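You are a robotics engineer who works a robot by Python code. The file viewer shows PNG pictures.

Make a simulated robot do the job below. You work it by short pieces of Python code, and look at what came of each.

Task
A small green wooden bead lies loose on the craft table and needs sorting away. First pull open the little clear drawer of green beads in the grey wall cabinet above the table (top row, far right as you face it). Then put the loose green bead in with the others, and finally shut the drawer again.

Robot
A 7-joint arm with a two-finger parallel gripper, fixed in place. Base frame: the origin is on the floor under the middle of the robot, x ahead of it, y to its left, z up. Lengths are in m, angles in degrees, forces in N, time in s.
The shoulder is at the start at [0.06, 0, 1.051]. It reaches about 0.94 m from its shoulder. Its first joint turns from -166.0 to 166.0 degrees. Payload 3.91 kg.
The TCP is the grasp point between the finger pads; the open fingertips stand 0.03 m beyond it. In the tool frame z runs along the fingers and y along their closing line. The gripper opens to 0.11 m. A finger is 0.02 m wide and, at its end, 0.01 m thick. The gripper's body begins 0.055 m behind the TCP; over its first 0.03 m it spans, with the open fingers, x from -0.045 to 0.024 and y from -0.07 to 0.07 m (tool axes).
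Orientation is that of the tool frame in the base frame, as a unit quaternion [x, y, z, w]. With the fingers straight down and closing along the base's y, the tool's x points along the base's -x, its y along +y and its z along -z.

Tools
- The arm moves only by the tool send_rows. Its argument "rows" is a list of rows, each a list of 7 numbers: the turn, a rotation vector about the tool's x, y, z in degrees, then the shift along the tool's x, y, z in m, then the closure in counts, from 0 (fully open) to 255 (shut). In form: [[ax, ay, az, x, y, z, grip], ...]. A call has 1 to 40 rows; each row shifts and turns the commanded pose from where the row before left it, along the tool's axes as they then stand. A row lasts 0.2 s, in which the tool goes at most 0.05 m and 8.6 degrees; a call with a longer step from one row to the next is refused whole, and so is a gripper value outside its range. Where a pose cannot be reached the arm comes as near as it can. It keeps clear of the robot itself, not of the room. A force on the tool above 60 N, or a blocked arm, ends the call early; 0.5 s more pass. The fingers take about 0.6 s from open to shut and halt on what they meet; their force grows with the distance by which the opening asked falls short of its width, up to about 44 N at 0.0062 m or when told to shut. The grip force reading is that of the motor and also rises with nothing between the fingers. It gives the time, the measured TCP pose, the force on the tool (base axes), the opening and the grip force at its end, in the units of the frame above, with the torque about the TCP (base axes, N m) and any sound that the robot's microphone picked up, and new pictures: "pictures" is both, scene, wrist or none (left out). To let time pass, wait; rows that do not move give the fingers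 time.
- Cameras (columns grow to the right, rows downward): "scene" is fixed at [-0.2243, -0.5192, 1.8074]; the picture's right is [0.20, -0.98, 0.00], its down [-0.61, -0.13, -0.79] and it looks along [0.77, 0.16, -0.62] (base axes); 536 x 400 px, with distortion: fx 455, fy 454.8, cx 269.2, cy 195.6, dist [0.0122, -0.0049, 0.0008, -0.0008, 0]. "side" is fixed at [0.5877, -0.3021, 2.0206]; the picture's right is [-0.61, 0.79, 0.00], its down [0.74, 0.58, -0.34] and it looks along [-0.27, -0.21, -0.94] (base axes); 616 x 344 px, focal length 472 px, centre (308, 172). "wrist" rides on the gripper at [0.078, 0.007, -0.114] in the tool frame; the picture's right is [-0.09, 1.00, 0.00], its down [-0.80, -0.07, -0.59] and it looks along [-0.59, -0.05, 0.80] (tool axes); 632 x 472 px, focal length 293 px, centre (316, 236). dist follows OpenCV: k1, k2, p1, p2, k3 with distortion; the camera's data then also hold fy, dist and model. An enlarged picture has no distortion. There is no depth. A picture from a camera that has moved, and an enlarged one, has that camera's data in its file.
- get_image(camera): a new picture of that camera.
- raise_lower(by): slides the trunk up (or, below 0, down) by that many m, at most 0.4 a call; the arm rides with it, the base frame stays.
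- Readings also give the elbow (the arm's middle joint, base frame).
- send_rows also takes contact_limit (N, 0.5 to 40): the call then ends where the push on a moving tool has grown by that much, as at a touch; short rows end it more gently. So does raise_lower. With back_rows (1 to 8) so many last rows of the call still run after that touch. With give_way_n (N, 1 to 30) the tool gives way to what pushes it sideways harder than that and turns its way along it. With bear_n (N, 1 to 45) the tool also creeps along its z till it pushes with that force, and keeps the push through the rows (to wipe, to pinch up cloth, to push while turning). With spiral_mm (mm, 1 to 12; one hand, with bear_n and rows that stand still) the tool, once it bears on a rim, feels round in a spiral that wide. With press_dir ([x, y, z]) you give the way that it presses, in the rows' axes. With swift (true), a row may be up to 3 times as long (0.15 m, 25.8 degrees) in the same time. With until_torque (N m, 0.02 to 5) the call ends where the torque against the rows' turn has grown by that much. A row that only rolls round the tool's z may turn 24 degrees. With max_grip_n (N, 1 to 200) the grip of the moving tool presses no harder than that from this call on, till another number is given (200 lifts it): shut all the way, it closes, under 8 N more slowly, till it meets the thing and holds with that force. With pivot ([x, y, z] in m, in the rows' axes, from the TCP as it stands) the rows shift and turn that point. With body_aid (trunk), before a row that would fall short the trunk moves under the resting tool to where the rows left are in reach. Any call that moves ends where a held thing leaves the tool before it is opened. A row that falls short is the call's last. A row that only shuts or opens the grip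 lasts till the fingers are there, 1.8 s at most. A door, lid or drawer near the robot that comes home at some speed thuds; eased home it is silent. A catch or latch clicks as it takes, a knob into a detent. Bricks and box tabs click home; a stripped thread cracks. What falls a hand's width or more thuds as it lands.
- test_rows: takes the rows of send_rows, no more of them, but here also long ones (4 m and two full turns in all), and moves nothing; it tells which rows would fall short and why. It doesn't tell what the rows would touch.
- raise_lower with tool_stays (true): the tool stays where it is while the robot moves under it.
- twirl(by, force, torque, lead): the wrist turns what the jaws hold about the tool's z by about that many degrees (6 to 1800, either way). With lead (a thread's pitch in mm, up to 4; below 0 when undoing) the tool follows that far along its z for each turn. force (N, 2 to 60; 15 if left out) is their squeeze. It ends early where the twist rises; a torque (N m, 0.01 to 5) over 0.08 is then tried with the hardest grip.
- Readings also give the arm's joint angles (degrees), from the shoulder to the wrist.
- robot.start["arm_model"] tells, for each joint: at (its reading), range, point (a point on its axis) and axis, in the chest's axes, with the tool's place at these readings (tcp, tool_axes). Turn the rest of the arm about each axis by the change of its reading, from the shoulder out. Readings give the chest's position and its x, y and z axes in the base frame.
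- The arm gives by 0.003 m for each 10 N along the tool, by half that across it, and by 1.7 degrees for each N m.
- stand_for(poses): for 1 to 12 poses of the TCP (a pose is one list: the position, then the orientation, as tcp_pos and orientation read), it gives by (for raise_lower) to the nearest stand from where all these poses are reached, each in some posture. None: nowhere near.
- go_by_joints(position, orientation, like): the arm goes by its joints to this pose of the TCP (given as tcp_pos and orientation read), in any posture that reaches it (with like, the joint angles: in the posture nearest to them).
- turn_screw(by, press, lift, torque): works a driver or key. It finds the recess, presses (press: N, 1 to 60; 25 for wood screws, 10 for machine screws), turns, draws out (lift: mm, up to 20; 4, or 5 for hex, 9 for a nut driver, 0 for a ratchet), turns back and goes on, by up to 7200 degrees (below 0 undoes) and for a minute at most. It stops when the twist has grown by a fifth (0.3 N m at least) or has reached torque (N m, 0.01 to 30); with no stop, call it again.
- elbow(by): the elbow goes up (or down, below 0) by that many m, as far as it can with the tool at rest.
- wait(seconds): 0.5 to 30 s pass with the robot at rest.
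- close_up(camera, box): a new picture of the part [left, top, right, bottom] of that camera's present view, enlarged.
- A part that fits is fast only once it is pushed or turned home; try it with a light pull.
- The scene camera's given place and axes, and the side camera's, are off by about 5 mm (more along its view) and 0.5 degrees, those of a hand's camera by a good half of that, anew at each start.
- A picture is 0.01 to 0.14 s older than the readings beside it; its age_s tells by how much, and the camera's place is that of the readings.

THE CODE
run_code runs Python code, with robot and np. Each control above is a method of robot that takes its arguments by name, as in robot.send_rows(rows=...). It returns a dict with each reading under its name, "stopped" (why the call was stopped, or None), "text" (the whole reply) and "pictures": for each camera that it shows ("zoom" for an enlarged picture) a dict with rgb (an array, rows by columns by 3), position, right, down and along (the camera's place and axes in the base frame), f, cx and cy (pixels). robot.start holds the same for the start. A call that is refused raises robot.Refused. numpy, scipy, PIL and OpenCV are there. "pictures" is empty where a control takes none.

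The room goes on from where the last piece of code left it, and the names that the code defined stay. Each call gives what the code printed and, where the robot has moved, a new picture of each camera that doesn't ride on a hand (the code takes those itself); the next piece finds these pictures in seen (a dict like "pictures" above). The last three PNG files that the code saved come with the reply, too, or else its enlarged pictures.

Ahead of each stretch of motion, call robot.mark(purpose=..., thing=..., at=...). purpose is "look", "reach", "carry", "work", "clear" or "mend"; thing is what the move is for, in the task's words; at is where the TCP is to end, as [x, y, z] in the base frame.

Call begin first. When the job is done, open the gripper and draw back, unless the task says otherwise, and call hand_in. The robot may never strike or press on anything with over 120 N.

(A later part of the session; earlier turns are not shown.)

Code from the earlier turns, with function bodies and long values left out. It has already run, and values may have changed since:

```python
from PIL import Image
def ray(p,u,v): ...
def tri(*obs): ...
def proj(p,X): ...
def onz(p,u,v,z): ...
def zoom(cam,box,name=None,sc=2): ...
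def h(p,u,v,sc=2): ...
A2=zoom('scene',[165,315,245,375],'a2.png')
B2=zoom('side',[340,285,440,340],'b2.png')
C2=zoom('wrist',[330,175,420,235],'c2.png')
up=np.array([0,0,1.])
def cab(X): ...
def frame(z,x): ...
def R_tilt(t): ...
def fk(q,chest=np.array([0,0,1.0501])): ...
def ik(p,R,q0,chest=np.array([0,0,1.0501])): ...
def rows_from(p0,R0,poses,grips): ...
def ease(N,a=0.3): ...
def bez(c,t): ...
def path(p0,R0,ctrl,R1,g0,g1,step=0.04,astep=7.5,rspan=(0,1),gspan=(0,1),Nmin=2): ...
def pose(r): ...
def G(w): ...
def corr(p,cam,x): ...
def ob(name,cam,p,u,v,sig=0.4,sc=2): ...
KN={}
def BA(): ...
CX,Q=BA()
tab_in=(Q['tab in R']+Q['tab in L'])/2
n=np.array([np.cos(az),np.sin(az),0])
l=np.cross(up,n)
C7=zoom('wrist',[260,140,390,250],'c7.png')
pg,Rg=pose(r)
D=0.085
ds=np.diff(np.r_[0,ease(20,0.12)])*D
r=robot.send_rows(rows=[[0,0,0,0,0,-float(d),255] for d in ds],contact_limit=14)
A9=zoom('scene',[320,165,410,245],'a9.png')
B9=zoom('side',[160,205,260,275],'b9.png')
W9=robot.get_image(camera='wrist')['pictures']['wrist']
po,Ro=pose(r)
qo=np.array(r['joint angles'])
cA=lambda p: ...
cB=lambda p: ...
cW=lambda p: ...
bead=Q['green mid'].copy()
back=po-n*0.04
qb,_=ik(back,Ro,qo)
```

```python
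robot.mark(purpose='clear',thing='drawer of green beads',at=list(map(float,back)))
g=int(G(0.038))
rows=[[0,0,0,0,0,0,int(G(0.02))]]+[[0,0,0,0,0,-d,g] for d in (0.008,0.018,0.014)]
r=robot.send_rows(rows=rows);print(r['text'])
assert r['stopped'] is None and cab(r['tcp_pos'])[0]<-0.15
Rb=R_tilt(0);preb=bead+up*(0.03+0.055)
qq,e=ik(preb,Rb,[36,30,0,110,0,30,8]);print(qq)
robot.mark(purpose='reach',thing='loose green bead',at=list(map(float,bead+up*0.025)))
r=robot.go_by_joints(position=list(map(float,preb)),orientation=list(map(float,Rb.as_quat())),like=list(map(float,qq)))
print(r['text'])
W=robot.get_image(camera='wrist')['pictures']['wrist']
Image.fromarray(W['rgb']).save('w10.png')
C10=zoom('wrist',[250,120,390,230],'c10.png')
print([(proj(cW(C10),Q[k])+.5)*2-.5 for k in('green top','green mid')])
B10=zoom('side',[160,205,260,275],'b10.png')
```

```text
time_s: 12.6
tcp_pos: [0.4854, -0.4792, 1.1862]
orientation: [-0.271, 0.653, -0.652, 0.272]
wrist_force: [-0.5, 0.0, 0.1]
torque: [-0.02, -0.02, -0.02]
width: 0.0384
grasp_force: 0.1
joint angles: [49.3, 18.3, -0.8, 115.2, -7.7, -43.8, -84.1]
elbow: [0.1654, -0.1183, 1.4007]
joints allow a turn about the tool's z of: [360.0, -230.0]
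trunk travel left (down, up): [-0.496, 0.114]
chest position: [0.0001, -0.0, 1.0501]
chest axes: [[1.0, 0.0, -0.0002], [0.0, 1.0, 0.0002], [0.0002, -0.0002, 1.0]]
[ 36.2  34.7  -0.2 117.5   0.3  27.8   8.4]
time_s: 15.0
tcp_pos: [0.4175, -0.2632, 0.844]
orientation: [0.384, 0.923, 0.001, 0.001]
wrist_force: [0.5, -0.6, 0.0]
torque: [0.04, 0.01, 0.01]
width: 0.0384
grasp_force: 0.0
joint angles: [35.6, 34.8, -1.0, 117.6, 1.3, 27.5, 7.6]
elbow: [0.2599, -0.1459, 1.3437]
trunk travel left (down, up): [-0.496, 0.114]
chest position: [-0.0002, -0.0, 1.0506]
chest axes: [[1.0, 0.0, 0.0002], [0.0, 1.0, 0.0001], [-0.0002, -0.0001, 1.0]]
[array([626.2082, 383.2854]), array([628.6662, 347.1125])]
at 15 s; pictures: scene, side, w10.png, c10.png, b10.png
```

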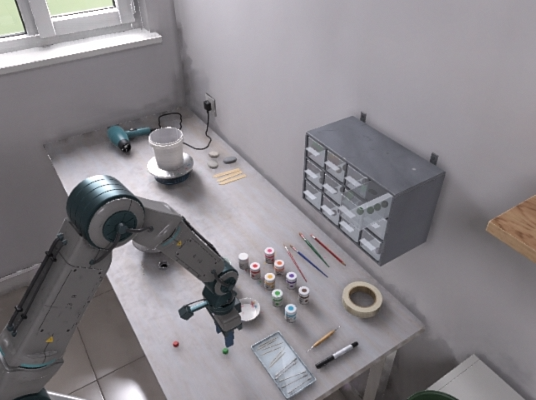

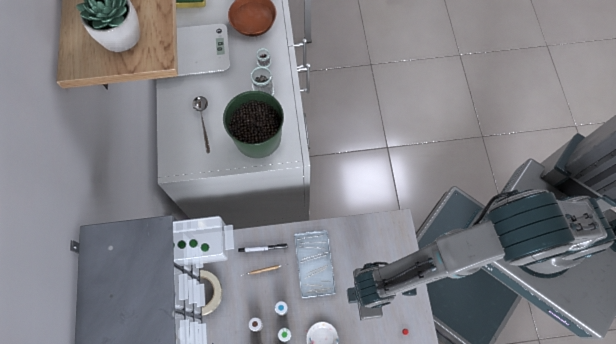

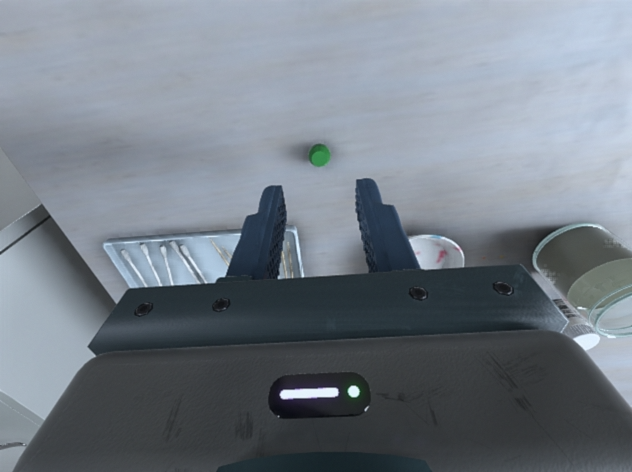

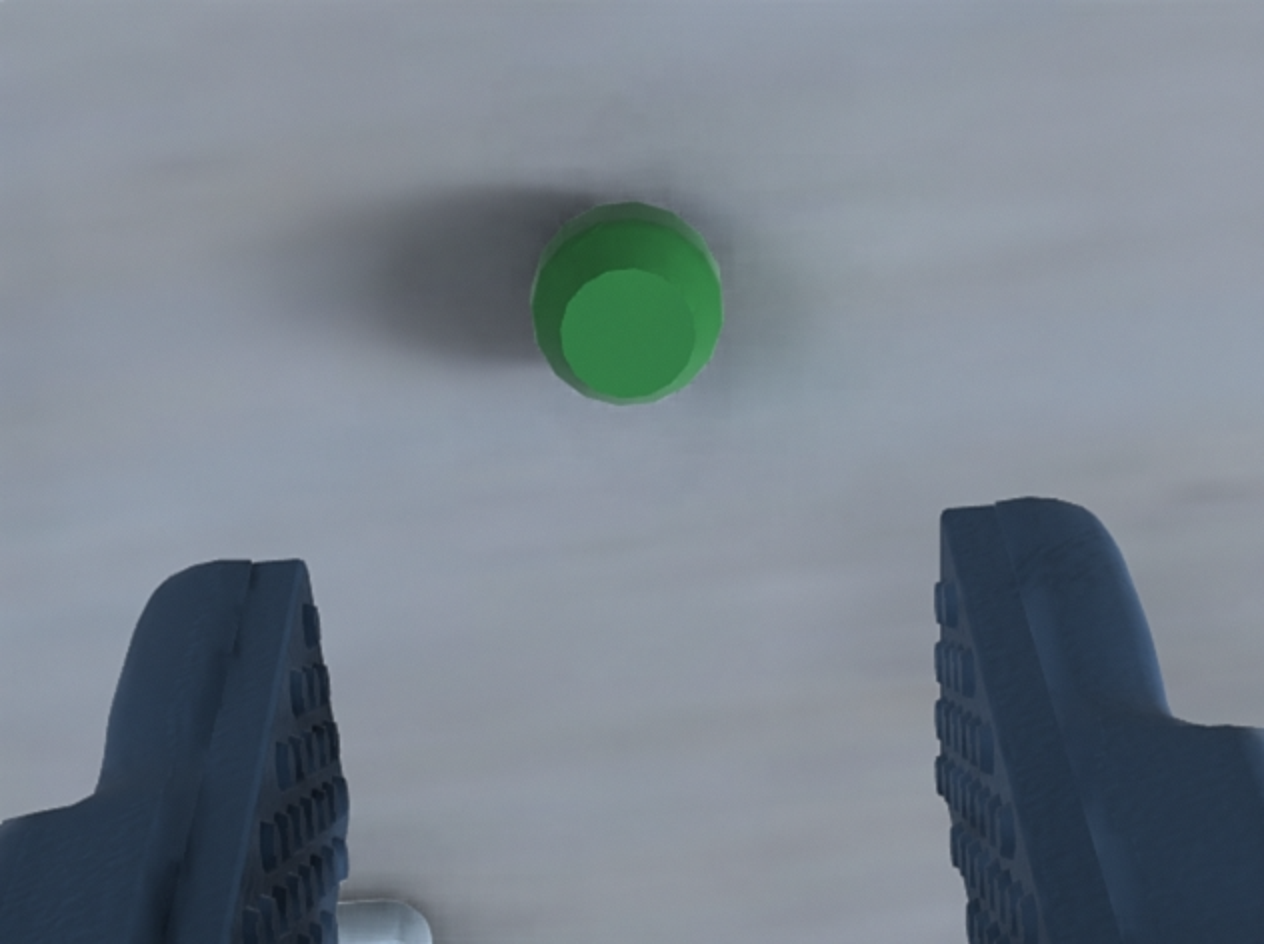

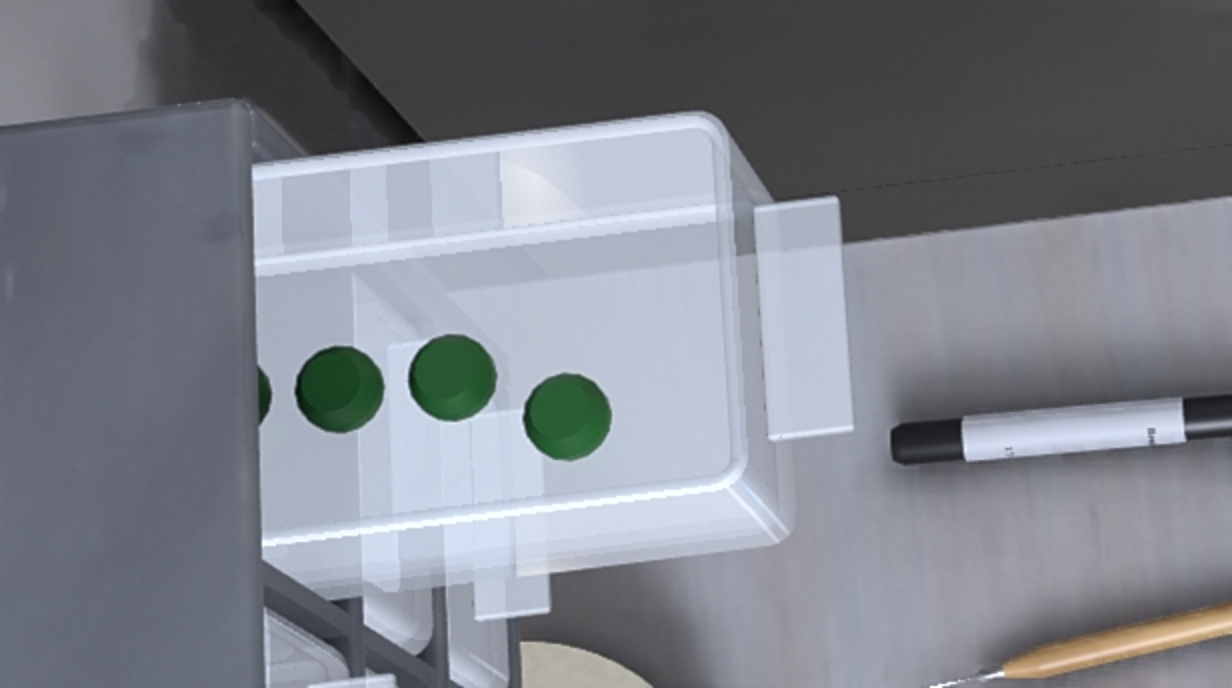

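```python
p2,R2=pose(r)
ob('green top','wrist',C10,628,333);ob('green mid','wrist',C10,627,304)
for sx in (1,-1):
    for sy in (1,-1): KN[('t2',sx,sy)]=p2+R2.apply([sx*0.0093,sy*0.0194,0.03])
ob(('t2',1,1),'wrist',C10,942,510);ob(('t2',1,-1),'wrist',C10,304,560)
ob('tab out R','wrist',C7,522,254);ob('tab in R','wrist',C7,523,147);ob('tab out L','wrist',C7,579,853)
CX,Q=BA()
for k in Q: print(k,Q[k],cab(Q[k]))
A11=zoom('scene',[205,325,250,360],'a11.png')
for k in KN:
    if k[0]=='t2':print(k,(proj(cA(A11),KN[k])+.5)*2-.5)
print((proj(cA(A11),Q['green mid'])+.5)*2-.5)
for p,w in((cA(A2),80),(cB(B2),76),(cW(C2),74),(cW(C10),192)):
    print(w/2/p['f']*((Q['green mid']-p['position'])@p['along']))
print('drawer bead',87.5/2/B9['f']*((tab_in-n*0.03-up*0.025-cB(B9)['position'])@B9['along']))
```

```text
[[  2.5442  -0.1142 -13.1598   0.1362  -0.4767  -0.2081]
 [  1.067   -0.0666  -2.0802   0.0717  -0.0993  -0.271 ]
 [ -2.8878  -1.9011  -1.671   -0.1269   0.1923   0.0434]]
rms 0.7252945781212857 3.0636895482412716
tab out R [ 0.5707 -0.5946  1.1865] [-0.0143 -0.0212  1.1865]
tab in R [ 0.5814 -0.6055  1.1865] [ 0.001  -0.0213  1.1865]
tab out L [ 0.6007 -0.5644  1.1868] [-0.0145  0.0214  1.1868]
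tab in L [ 0.6114 -0.5749  1.1872] [0.0005 0.0215 1.1872]
cab top R [ 0.5665 -0.6205  1.2209] [ 0.0011 -0.0424  1.2209]
green top [ 0.4163 -0.2616  0.7622] [-0.3589  0.1052  0.7622]
green mid [ 0.4162 -0.2613  0.7561] [-0.3592  0.1053  0.7561]
red top [ 0.4088 -0.127   0.7623] [-0.4594  0.195   0.7623]
red mid [ 0.4086 -0.1266  0.756 ] [-0.4598  0.1951  0.756 ]
tab2 out R [ 0.5706 -0.5946  1.1167] [-0.0144 -0.0212  1.1167]
tab2 out L [ 0.6005 -0.5644  1.1165] [-0.0146  0.0213  1.1165]
('t2', 1, 1) [321.3702 200.0995]
('t2', 1, -1) [482.9872 452.3107]
('t2', -1, 1) [466.2531 125.0737]
('t2', -1, -1) [630.0047 373.8982]
[486.5787 590.0382]
0.01592496367574221
0.01604119434590009
0.015836330138605078
0.016006272673599532
drawer bead 0.01637758496633143
at 15 s; pictures: a11.png
```

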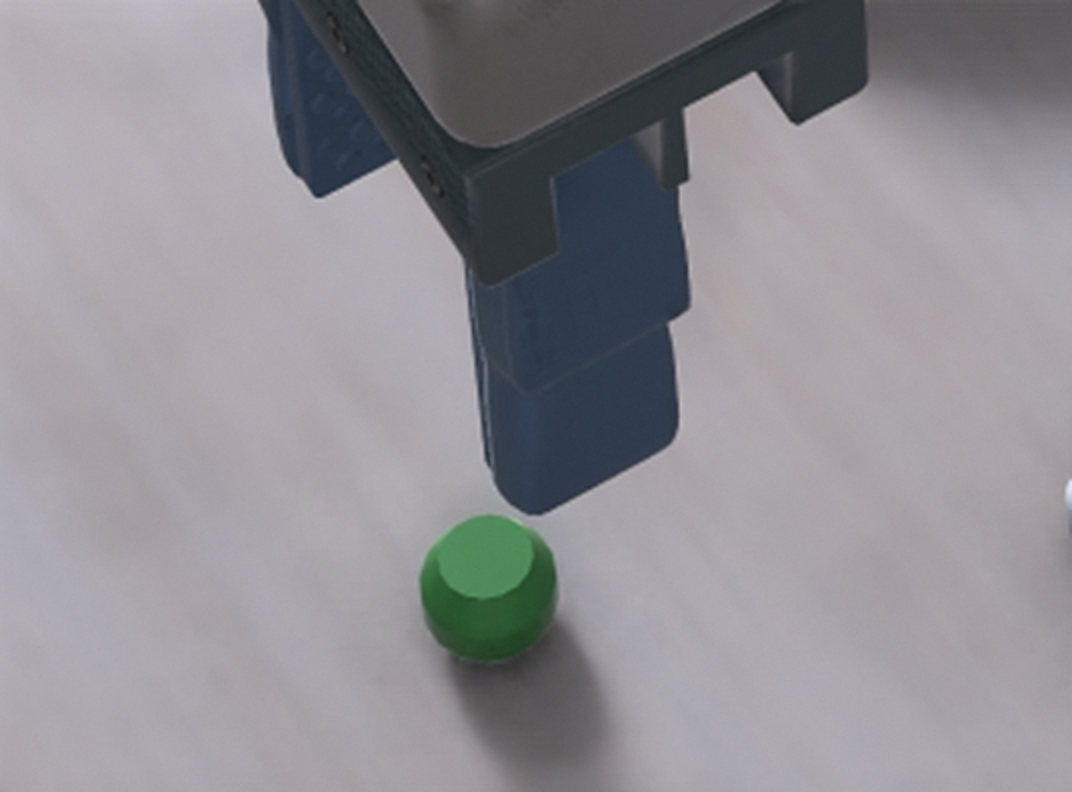

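```python
bead=Q['green mid'].copy()
gb=np.array([bead[0],bead[1],0.7825])
robot.mark(purpose='reach',thing='loose green bead',at=list(map(float,gb)))
rows,poses=path(p2,R2,[gb+up*0.02,gb],R2,G(0.038),G(0.028),step=0.02,Nmin=6)
r=robot.send_rows(rows=rows);print(r['text'])
C12=zoom('wrist',[270,155,370,230],'c12.png')
A12=zoom('scene',[205,330,250,365],'a12.png')
print([(proj(cW(C12),Q[k])+.5)*2-.5 for k in('green top','green mid')])
```

```text
time_s: 16.8
tcp_pos: [0.4166, -0.2607, 0.7817]
orientation: [0.384, 0.923, 0.001, 0.0]
wrist_force: [-0.7, -1.0, 0.8]
torque: [0.01, 0.0, -0.01]
width: 0.0275
grasp_force: 0.1
joint angles: [35.6, 43.0, -0.8, 117.0, 1.8, 19.9, 7.2]
elbow: [0.2952, -0.168, 1.3038]
joints allow a turn about the tool's z of: [220.0, -240.0]
trunk travel left (down, up): [-0.496, 0.114]
chest position: [0.0, 0.0001, 1.0506]
chest axes: [[1.0, 0.0, -0.0001], [0.0, 1.0, 0.0001], [0.0001, -0.0001, 1.0]]
[array([635.937 , 667.1573]), array([636.9196, 587.2223])]
at 17 s; pictures: scene, side, c12.png, a12.png
```

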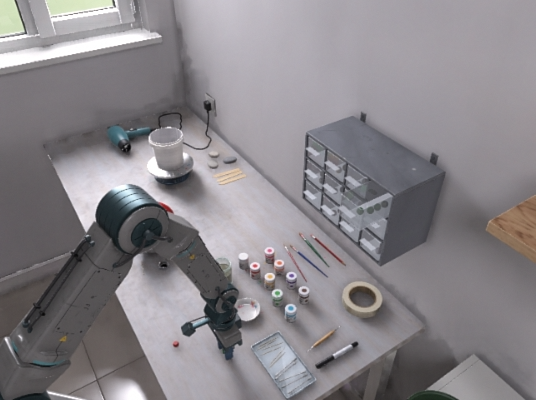

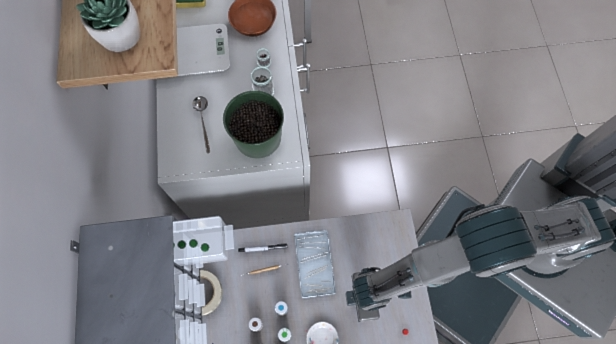

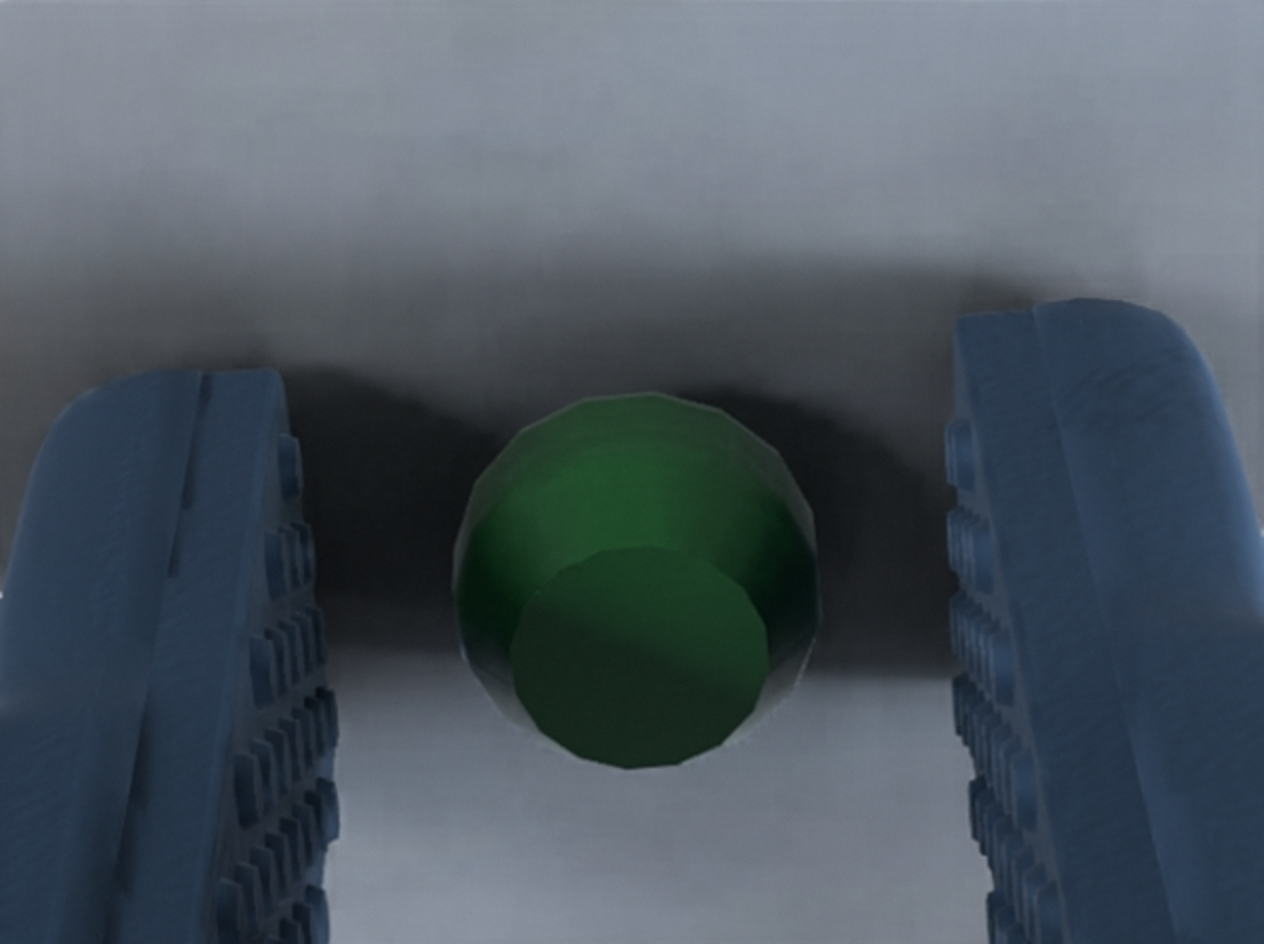

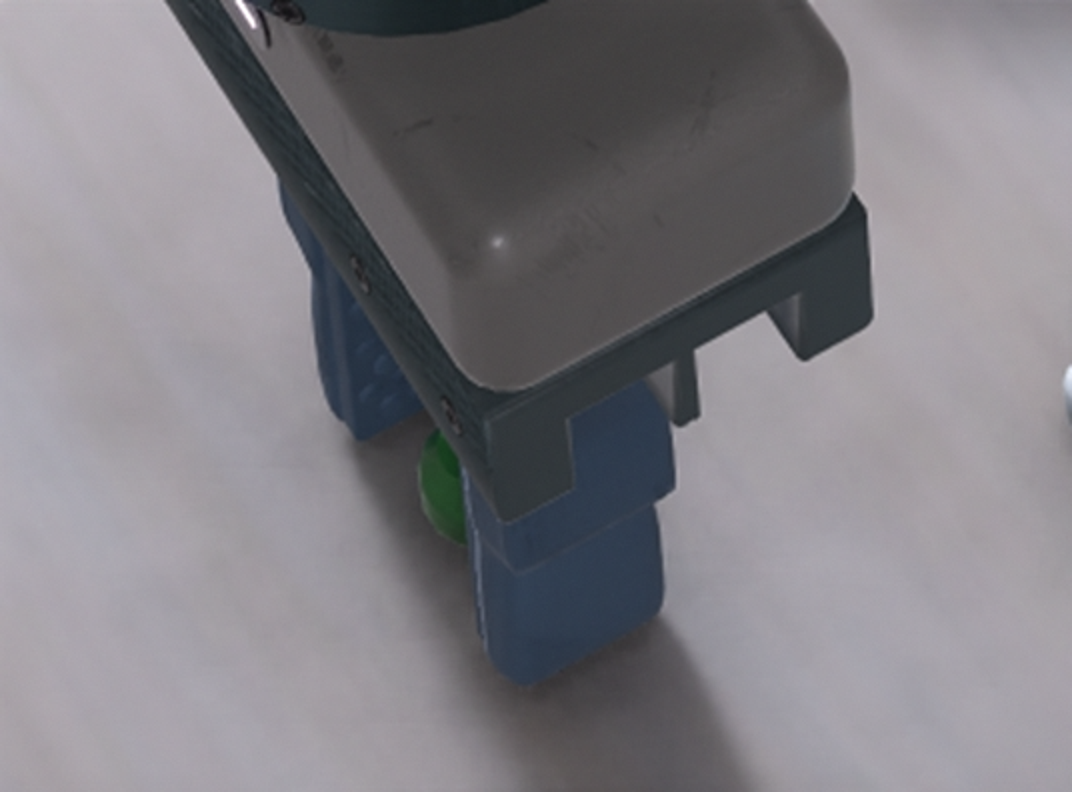

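```python
r=robot.send_rows(rows=[[0,0,0,0,0,0,255]],max_grip_n=15);print(r['text'])
p3,R3=pose(r)
def W_(a,b,z): X=tab_in+n*a+l*b;X[2]=z;return X
Rd=R_tilt(31);zd=Rd.apply([0,0,1])
drop=W_(-0.038,-0.001,1.177)-zd*0.03
above=drop-zd*0.062
rows,poses=path(p3,R3,[p3+up*0.2,W_(-0.27,0.01,1.30),above-zd*0.08,above],Rd,255,255,step=0.045,rspan=(0.2,0.85))
print(len(rows),robot.test_rows(rows=rows)['text'])
q=r['joint angles']
for p,R in poses:
    q,e=ik(p,R,q);print(cab(p+R.apply([.01,0,.03])),q,e)
print(ik(drop,Rd,q))
C13=zoom('wrist',[270,155,370,230],'c13.png',sc=1)
```

```text
time_s: 18.2
tcp_pos: [0.4167, -0.2608, 0.7816]
orientation: [0.384, 0.923, 0.001, 0.0]
wrist_force: [0.2, -0.1, 0.2]
mean force: [-0.04, -0.13, 0.07]
torque: [-0.01, 0.0, 0.0]
width: 0.0149
grasp_force: 12.1
joint angles: [35.6, 43.1, -0.8, 117.0, 1.8, 20.0, 7.2]
elbow: [0.2952, -0.168, 1.3038]
joints allow a turn about the tool's z of: [220.0, -240.0]
trunk travel left (down, up): [-0.496, 0.114]
chest position: [-0.0001, 0.0002, 1.0506]
chest axes: [[1.0, 0.0, 0.0], [0.0, 1.0, 0.0], [0.0, 0.0, 1.0]]
27 every row is in reach
[-0.3692  0.1061  0.7553] [ 35.6  42.4  -0.8 117.1   1.9  20.5   7.3] 0.0
[-0.3691  0.1059  0.7664] [ 35.5  40.9  -0.9 117.4   1.8  21.8   7.3] 0.0
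[-0.3684  0.1052  0.7848] [ 35.6  38.5  -1.  117.6   1.7  24.    7.3] 0.0
[-0.3667  0.1035  0.8105] [ 35.7  35.2  -1.1 117.5   1.6  27.4   7.2] 0.0
[-0.3634  0.1004  0.8427] [ 36.   31.4  -1.2 116.8   1.4  31.9   6.9] 0.0
[-0.3581  0.0957  0.8802] [ 36.6  27.4  -1.4 115.1   1.2  37.5   6.4] 0.0
[-0.3505  0.0895  0.9212] [ 37.3  23.9  -1.6 112.2   1.1  43.9   5.6] 0.0
[-0.3398  0.0821  0.9632] [ 38.   20.3  -2.  109.5   0.8  48.3   4.8] 0.0
[-0.3271  0.074   1.0043] [ 38.7  17.5  -2.3 106.    0.6  52.4   3.9] 0.0
[-0.3127  0.0655  1.0436] [ 39.5  15.8  -2.7 101.6   0.6  56.3   2.9] 0.0
[-0.297   0.057   1.0806] [40.3 14.9 -3.  96.6  0.7 59.9  1.7] 0.0
[-0.28    0.0486  1.1147] [41.1 15.  -3.3 91.1  0.9 63.1  0.6] 0.0
[-0.2621  0.0405  1.1457] [42.  15.7 -3.6 85.2  1.2 66.  -0.5] 0.0
[-0.2433  0.0329  1.173 ] [42.8 17.1 -3.8 79.1  1.6 68.4 -1.6] 0.0
[-0.2241  0.0259  1.1965] [43.6 19.  -3.9 73.   2.1 70.4 -2.4] 0.0
[-0.2046  0.0197  1.216 ] [44.4 21.2 -4.  67.   2.6 72.  -3.2] 0.0
[-0.1851  0.0143  1.2313] [45.1 23.6 -4.  61.3  3.1 73.  -3.8] 0.0
[-0.1659  0.0097  1.2423] [45.8 26.1 -4.  56.   3.5 73.5 -4.2] 0.0
[-0.1474  0.006   1.2492] [46.3 28.5 -3.9 51.6  3.9 73.3 -4.5] 0.0
[-0.1298  0.0032  1.252 ] [46.7 30.6 -3.8 48.4  4.3 72.2 -4.7] 0.0
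[-0.1142  0.0013  1.251 ] [47.  32.3 -3.7 46.4  4.6 70.5 -4.9] 0.0
[-0.1022  0.0001  1.2469] [47.2 35.1 -3.6 42.1  4.7 71.9 -4.9] 0.0
[-0.0928 -0.0006  1.2412] [47.4 37.3 -3.6 39.3  4.8 72.5 -4.8] 0.0
[-0.0861 -0.0009  1.2351] [47.4 38.7 -3.6 37.8  4.8 72.6 -4.8] 0.0
[-0.0817 -0.001   1.2298] [47.4 39.5 -3.6 37.2  4.8 72.4 -4.7] 0.0
[-0.0793 -0.001   1.2262] [47.4 39.9 -3.6 37.1  4.8 72.1 -4.7] 0.0
[-0.0785 -0.001   1.225 ] [47.4 40.  -3.6 37.1  4.9 72.  -4.7] 0.0
(array([47.4, 45.5, -3.5, 36.2,  5. , 67.5, -4.8]), np.float64(0.0))
at 18 s; pictures: scene, side, c13.png
```

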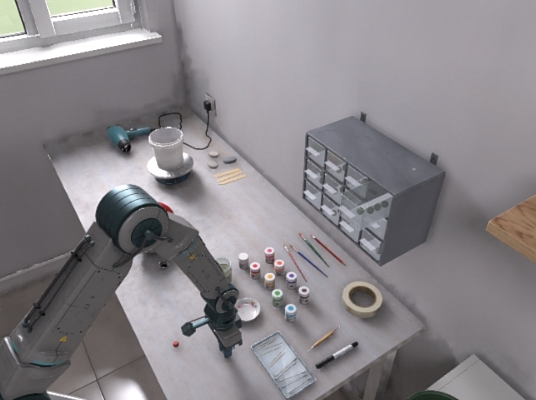

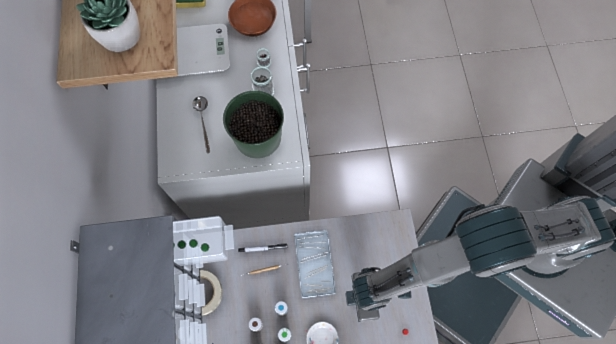

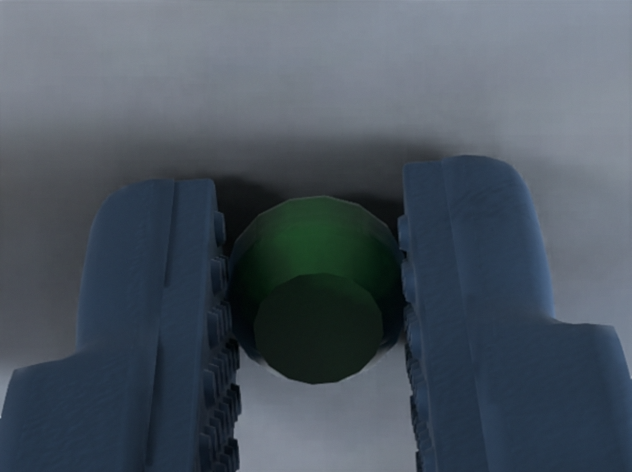

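```python
above=drop-zd*0.062+up*0.004+n*0.004
rows,poses=path(p3,R3,[p3+up*0.2,W_(-0.27,0.01,1.30),above-zd*0.08,above],Rd,255,255,step=0.045,rspan=(0.2,0.85))
robot.mark(purpose='carry',thing='loose green bead into the drawer of green beads',at=list(map(float,drop)))
r=robot.send_rows(rows=rows);print(r['text']);print(cab(r['tcp_pos']),cab(above))
p4,R4=pose(r);print(np.degrees((Rd.inv()*R4).as_rotvec()))
C14=zoom('wrist',[200,80,440,270],'c14.png')
A14=zoom('scene',[320,150,420,240],'a14.png')
B14=zoom('side',[160,205,260,275],'b14.png')
```

```text
time_s: 23.9
tcp_pos: [0.5376, -0.5332, 1.2624]
orientation: [0.368, 0.89, -0.104, 0.248]
wrist_force: [-0.7, -0.4, -0.1]
torque: [0.0, -0.01, 0.0]
width: 0.0149
grasp_force: 12.6
joint angles: [46.8, 42.0, -5.5, 32.8, 6.3, 74.3, -5.0]
elbow: [0.2512, -0.2065, 1.3074]
joints allow a turn about the tool's z of: [180.0, -170.0]
trunk travel left (down, up): [-0.496, 0.114]
chest position: [0.0, 0.0001, 1.0506]
chest axes: [[1.0, 0.0, -0.0001], [0.0, 1.0, 0.0001], [0.0001, -0.0001, 1.0]]
[-0.0811 -0.0011  1.2624] [-0.0814 -0.001   1.2599]
[ 0.1117 -0.2027 -0.1024]
at 24 s; pictures: scene, side, c14.png, a14.png, b14.png
```

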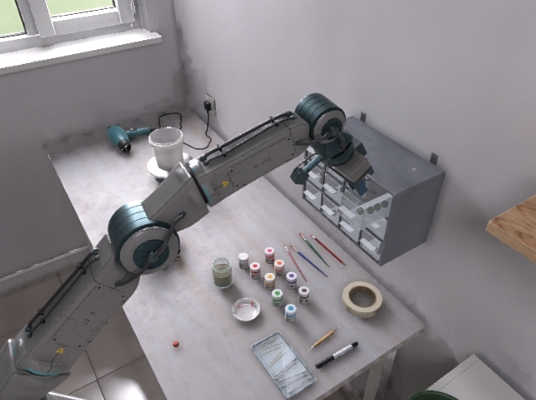

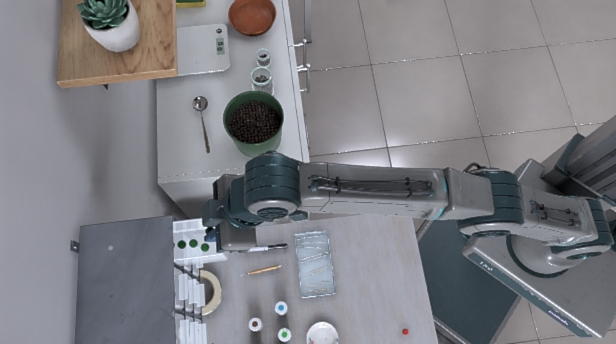

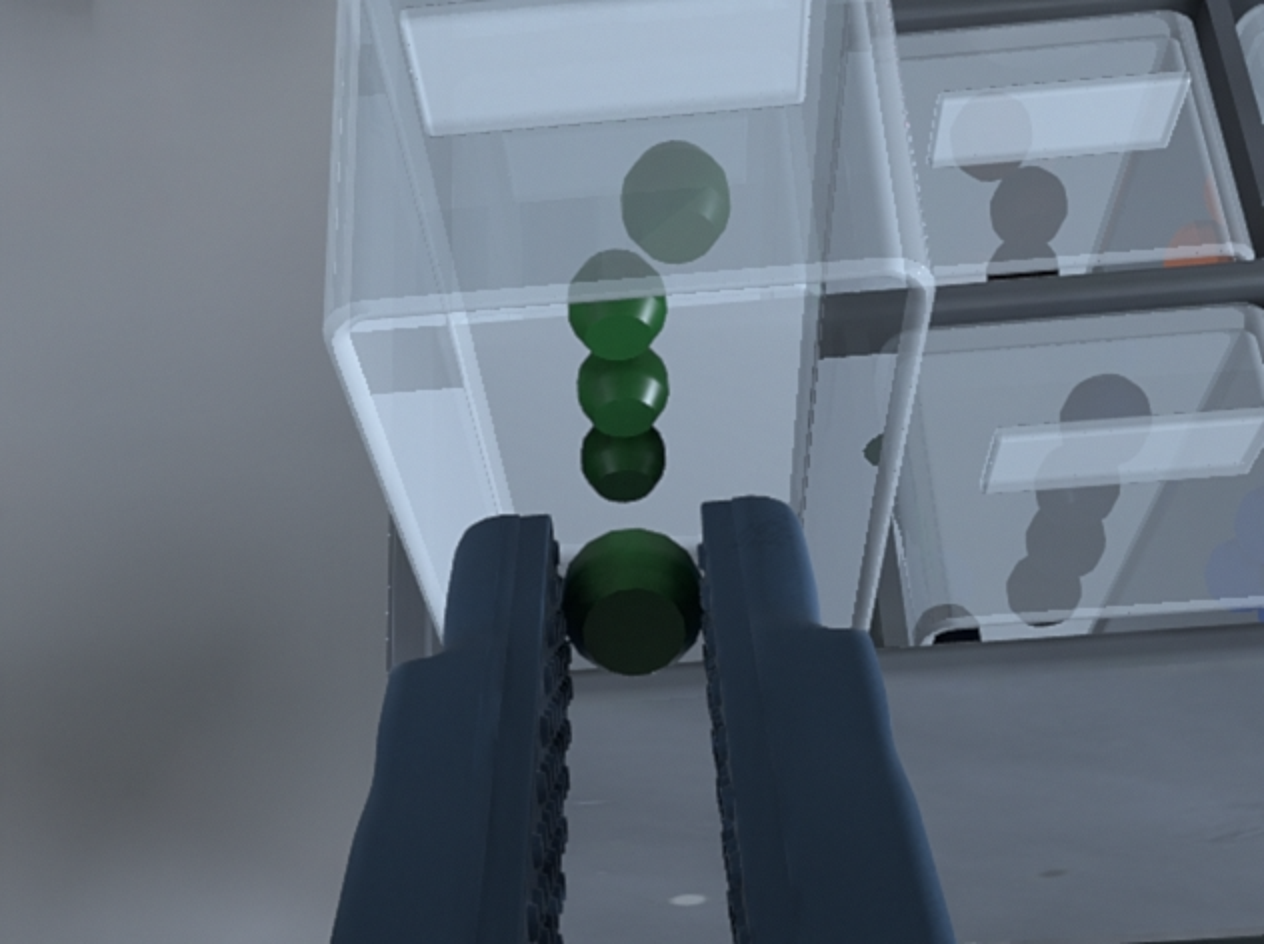

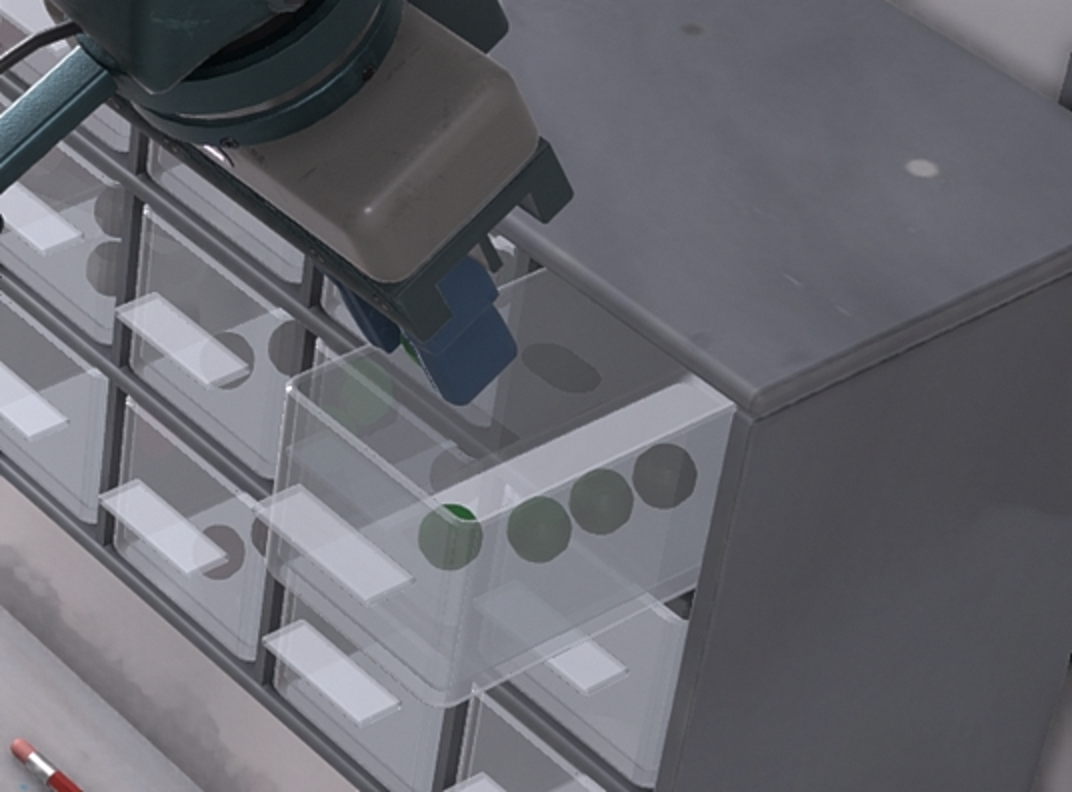

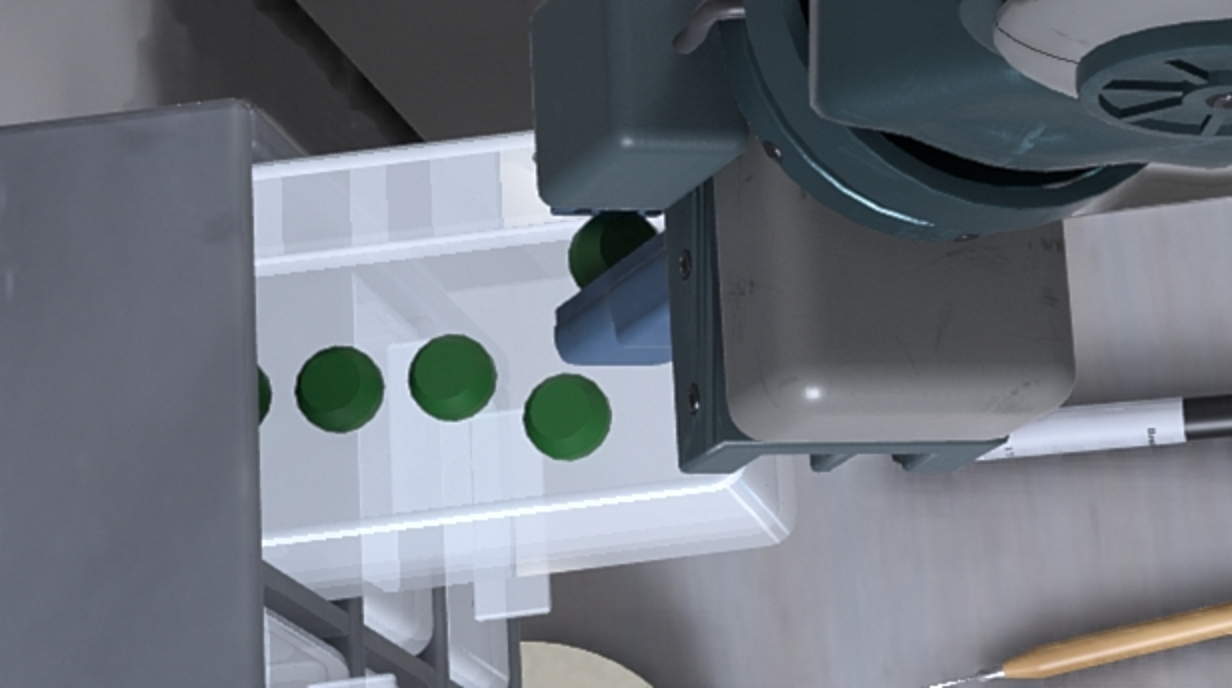

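```python
c=cW(C14)
for k,uv in {'inner R front':(355,335),'inner L front':(910,290),'inner R back':(447,605),'inner L back':(853,620),'outer R':(328,338),'outer L':(934,290),'front inner mid':(630,300)}.items():
    print(k,cab(onz(*h(c,*uv),1.2105)))
for k,(a,b,w) in {'b1':((489,455),(567,417),(676,201)),'b2':((589,447),(452,378),(617,305)),'b3':((659,416),(340,389),(623,389))}.items():
    X,e=tri(h(cA(A9),*a),h(cB(B9),*b),h(c,*w));print(k,cab(X),e)
def tool_pt(u,v,x=0.009):
    o,d=ray(*h(c,u,v));o=R4.inv().apply(o-p4);d=R4.inv().apply(d);return o+d*(x-o[0])/d[0]
for uv in((390,675),(868,635),(375,780),(893,750),(333,940),(952,940)):print(uv,tool_pt(*uv))
```

```text
inner R front [-0.0807 -0.0293  1.2105]
inner L front [-0.0805  0.0317  1.2105]
inner R back [-0.0191 -0.0301  1.2105]
inner L back [-0.0049  0.0316  1.2105]
outer R [-0.0806 -0.0324  1.2105]
outer L [-0.0802  0.0344  1.2105]
front inner mid [-0.0826  0.0013  1.2105]
b1 [-0.0425  0.0077  1.1603] [0.0007, 0.0005, 0.001]
b2 [-0.0213 -0.0024  1.1602] [0.0006, 0.0004, 0.0008]
b3 [-0.0003 -0.0029  1.1605] [0.0005, 0.0003, 0.0006]
(390, 675) [ 0.009  -0.0219  0.0016]
(868, 635) [0.009  0.0228 0.0024]
(375, 780) [ 0.009  -0.0212 -0.015 ]
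(893, 750) [ 0.009   0.0223 -0.0159]
(333, 940) [ 0.009  -0.0217 -0.0347]
(952, 940) [ 0.009   0.0229 -0.0388]
at 24 s; pictures: none, as the robot has not moved
```

```python
drop=W_(-0.039,-0.0002,1.175)-zd*0.03
robot.mark(purpose='carry',thing='loose green bead into the drawer of green beads',at=list(map(float,drop)))
rows,poses=path(p4,R4,[drop],R4,255,255,step=0.005)
print(len(rows))
r=robot.send_rows(rows=rows,contact_limit=5);print(r['text']);print(cab(r['tcp_pos']),cab(drop))
C15=zoom('wrist',[200,110,440,300],'c15.png')
A15=zoom('scene',[320,150,420,240],'a15.png')
```

```text
18
time_s: 27.8
tcp_pos: [0.5583, -0.5507, 1.1986]
orientation: [0.368, 0.89, -0.104, 0.248]
wrist_force: [-0.4, -0.5, -0.2]
torque: [0.01, -0.03, 0.01]
width: 0.0149
grasp_force: 12.5
joint angles: [46.3, 44.6, -5.5, 38.6, 6.3, 66.0, -5.1]
elbow: [0.2605, -0.2147, 1.3002]
joints allow a turn about the tool's z of: [190.0, -180.0]
trunk travel left (down, up): [-0.496, 0.114]
chest position: [0.0, 0.0001, 1.0506]
chest axes: [[1.0, 0.0, -0.0001], [0.0, 1.0, 0.0001], [0.0001, -0.0001, 1.0]]
[-0.0541  0.0011  1.1986] [-0.0545 -0.0002  1.2007]
at 28 s; pictures: scene, side, c15.png, a15.png
```

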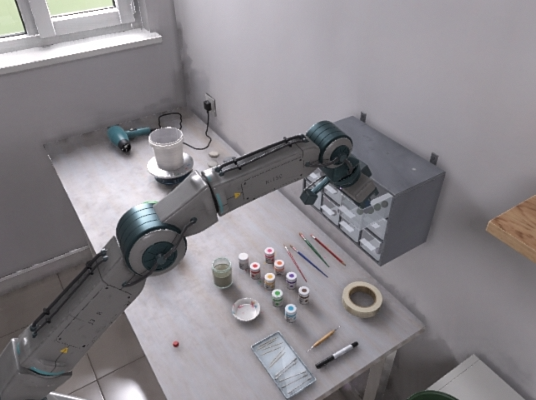

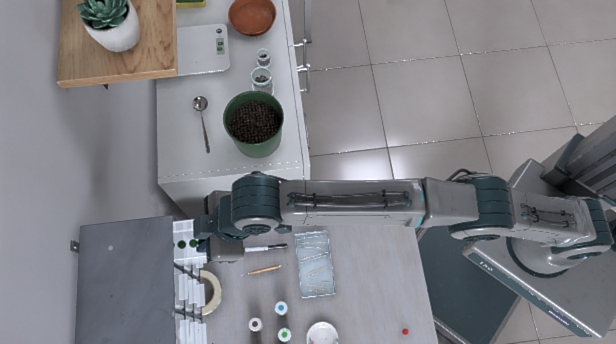

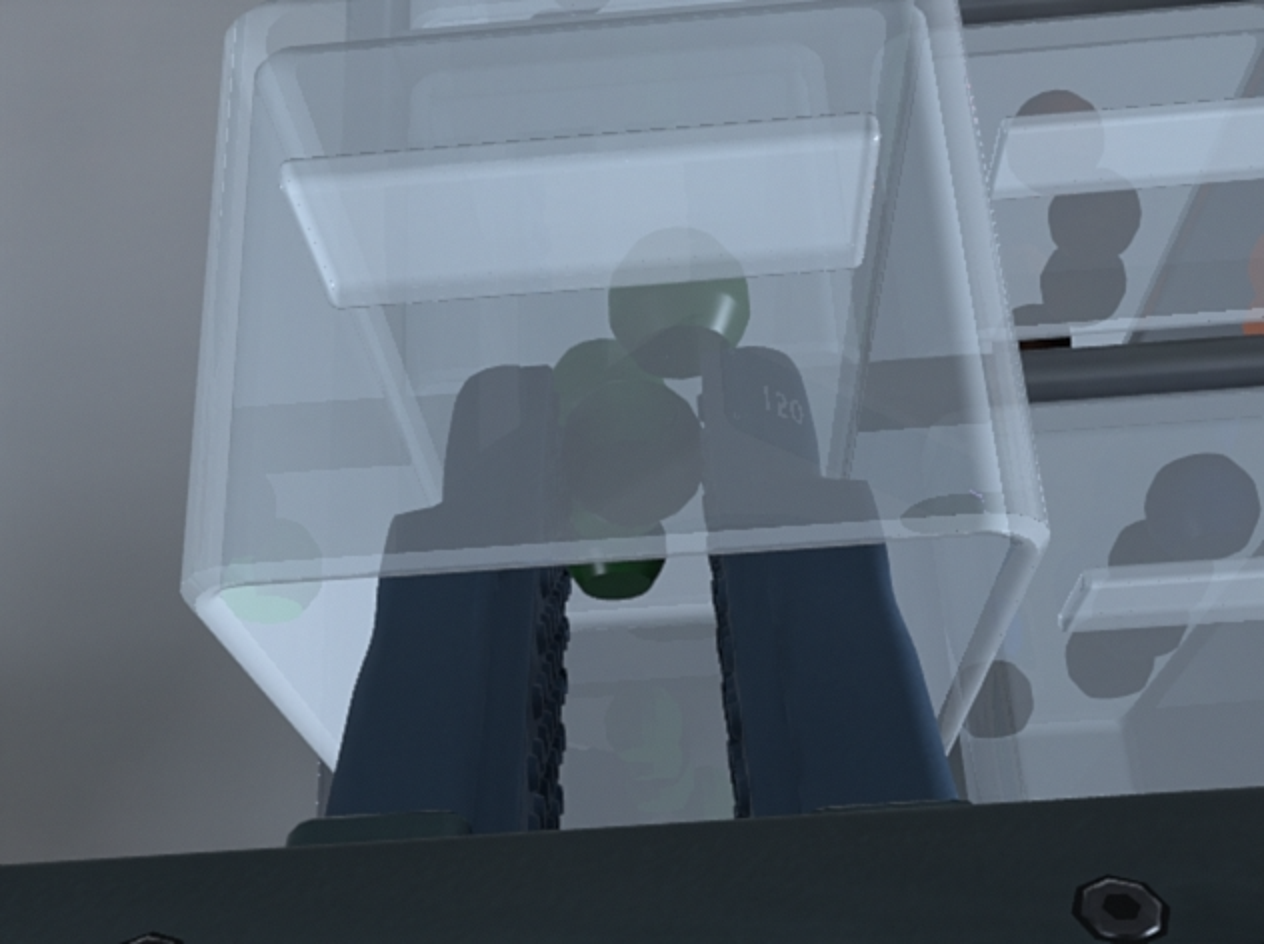

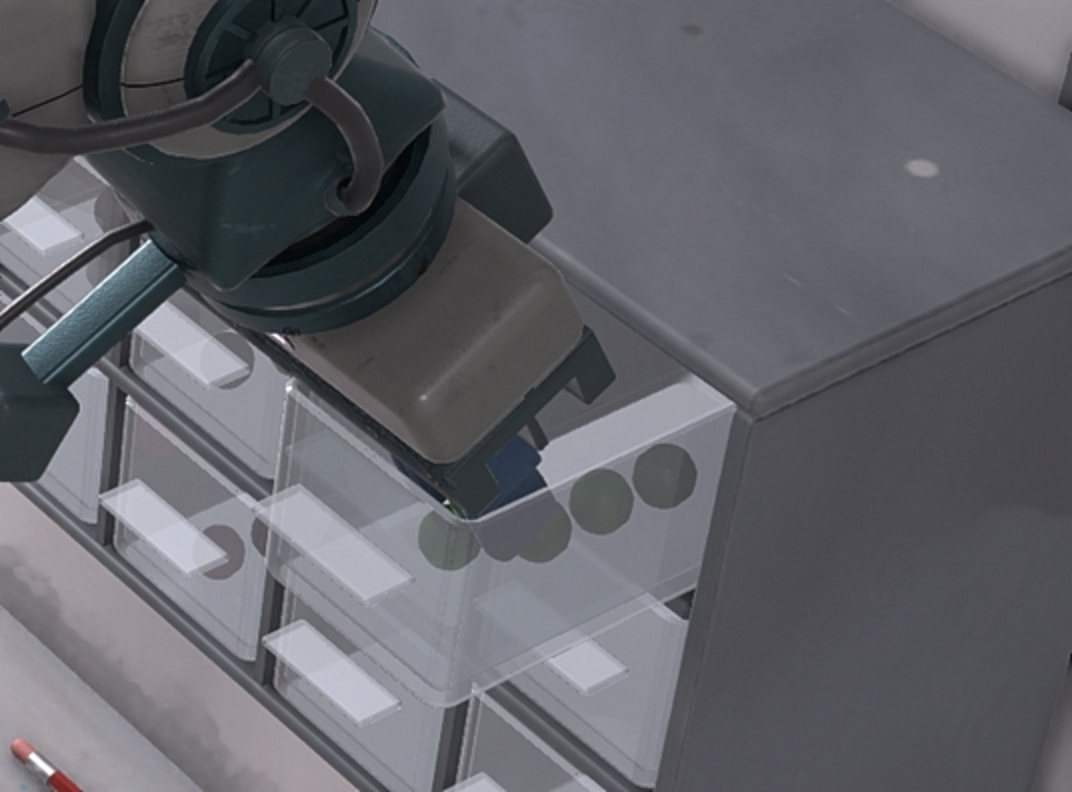

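```python
robot.mark(purpose='clear',thing='loose green bead',at=list(map(float,above)))
r=robot.send_rows(rows=[[0,0,0,0,0,0,int(G(0.0225))]]);print(r['text'])
C16=zoom('wrist',[200,110,440,300],'c16.png')
```

```text
time_s: 28.4
tcp_pos: [0.5583, -0.5508, 1.1985]
orientation: [0.368, 0.89, -0.104, 0.248]
wrist_force: [-0.1, 0.5, 1.1]
mean force: [-0.05, 0.07, -0.15]
torque: [-0.01, -0.04, -0.02]
width: 0.0229
grasp_force: 0.0
joint angles: [46.3, 44.7, -5.5, 38.5, 6.3, 66.0, -5.1]
elbow: [0.2592, -0.2153, 1.2956]
joints allow a turn about the tool's z of: [190.0, -180.0]
trunk travel left (down, up): [-0.496, 0.114]
chest position: [0.0, 0.0001, 1.0506]
chest axes: [[1.0, 0.0, 0.0], [0.0, 1.0, 0.0001], [0.0, -0.0001, 1.0]]
at 29 s; pictures: scene, side, c16.png
```

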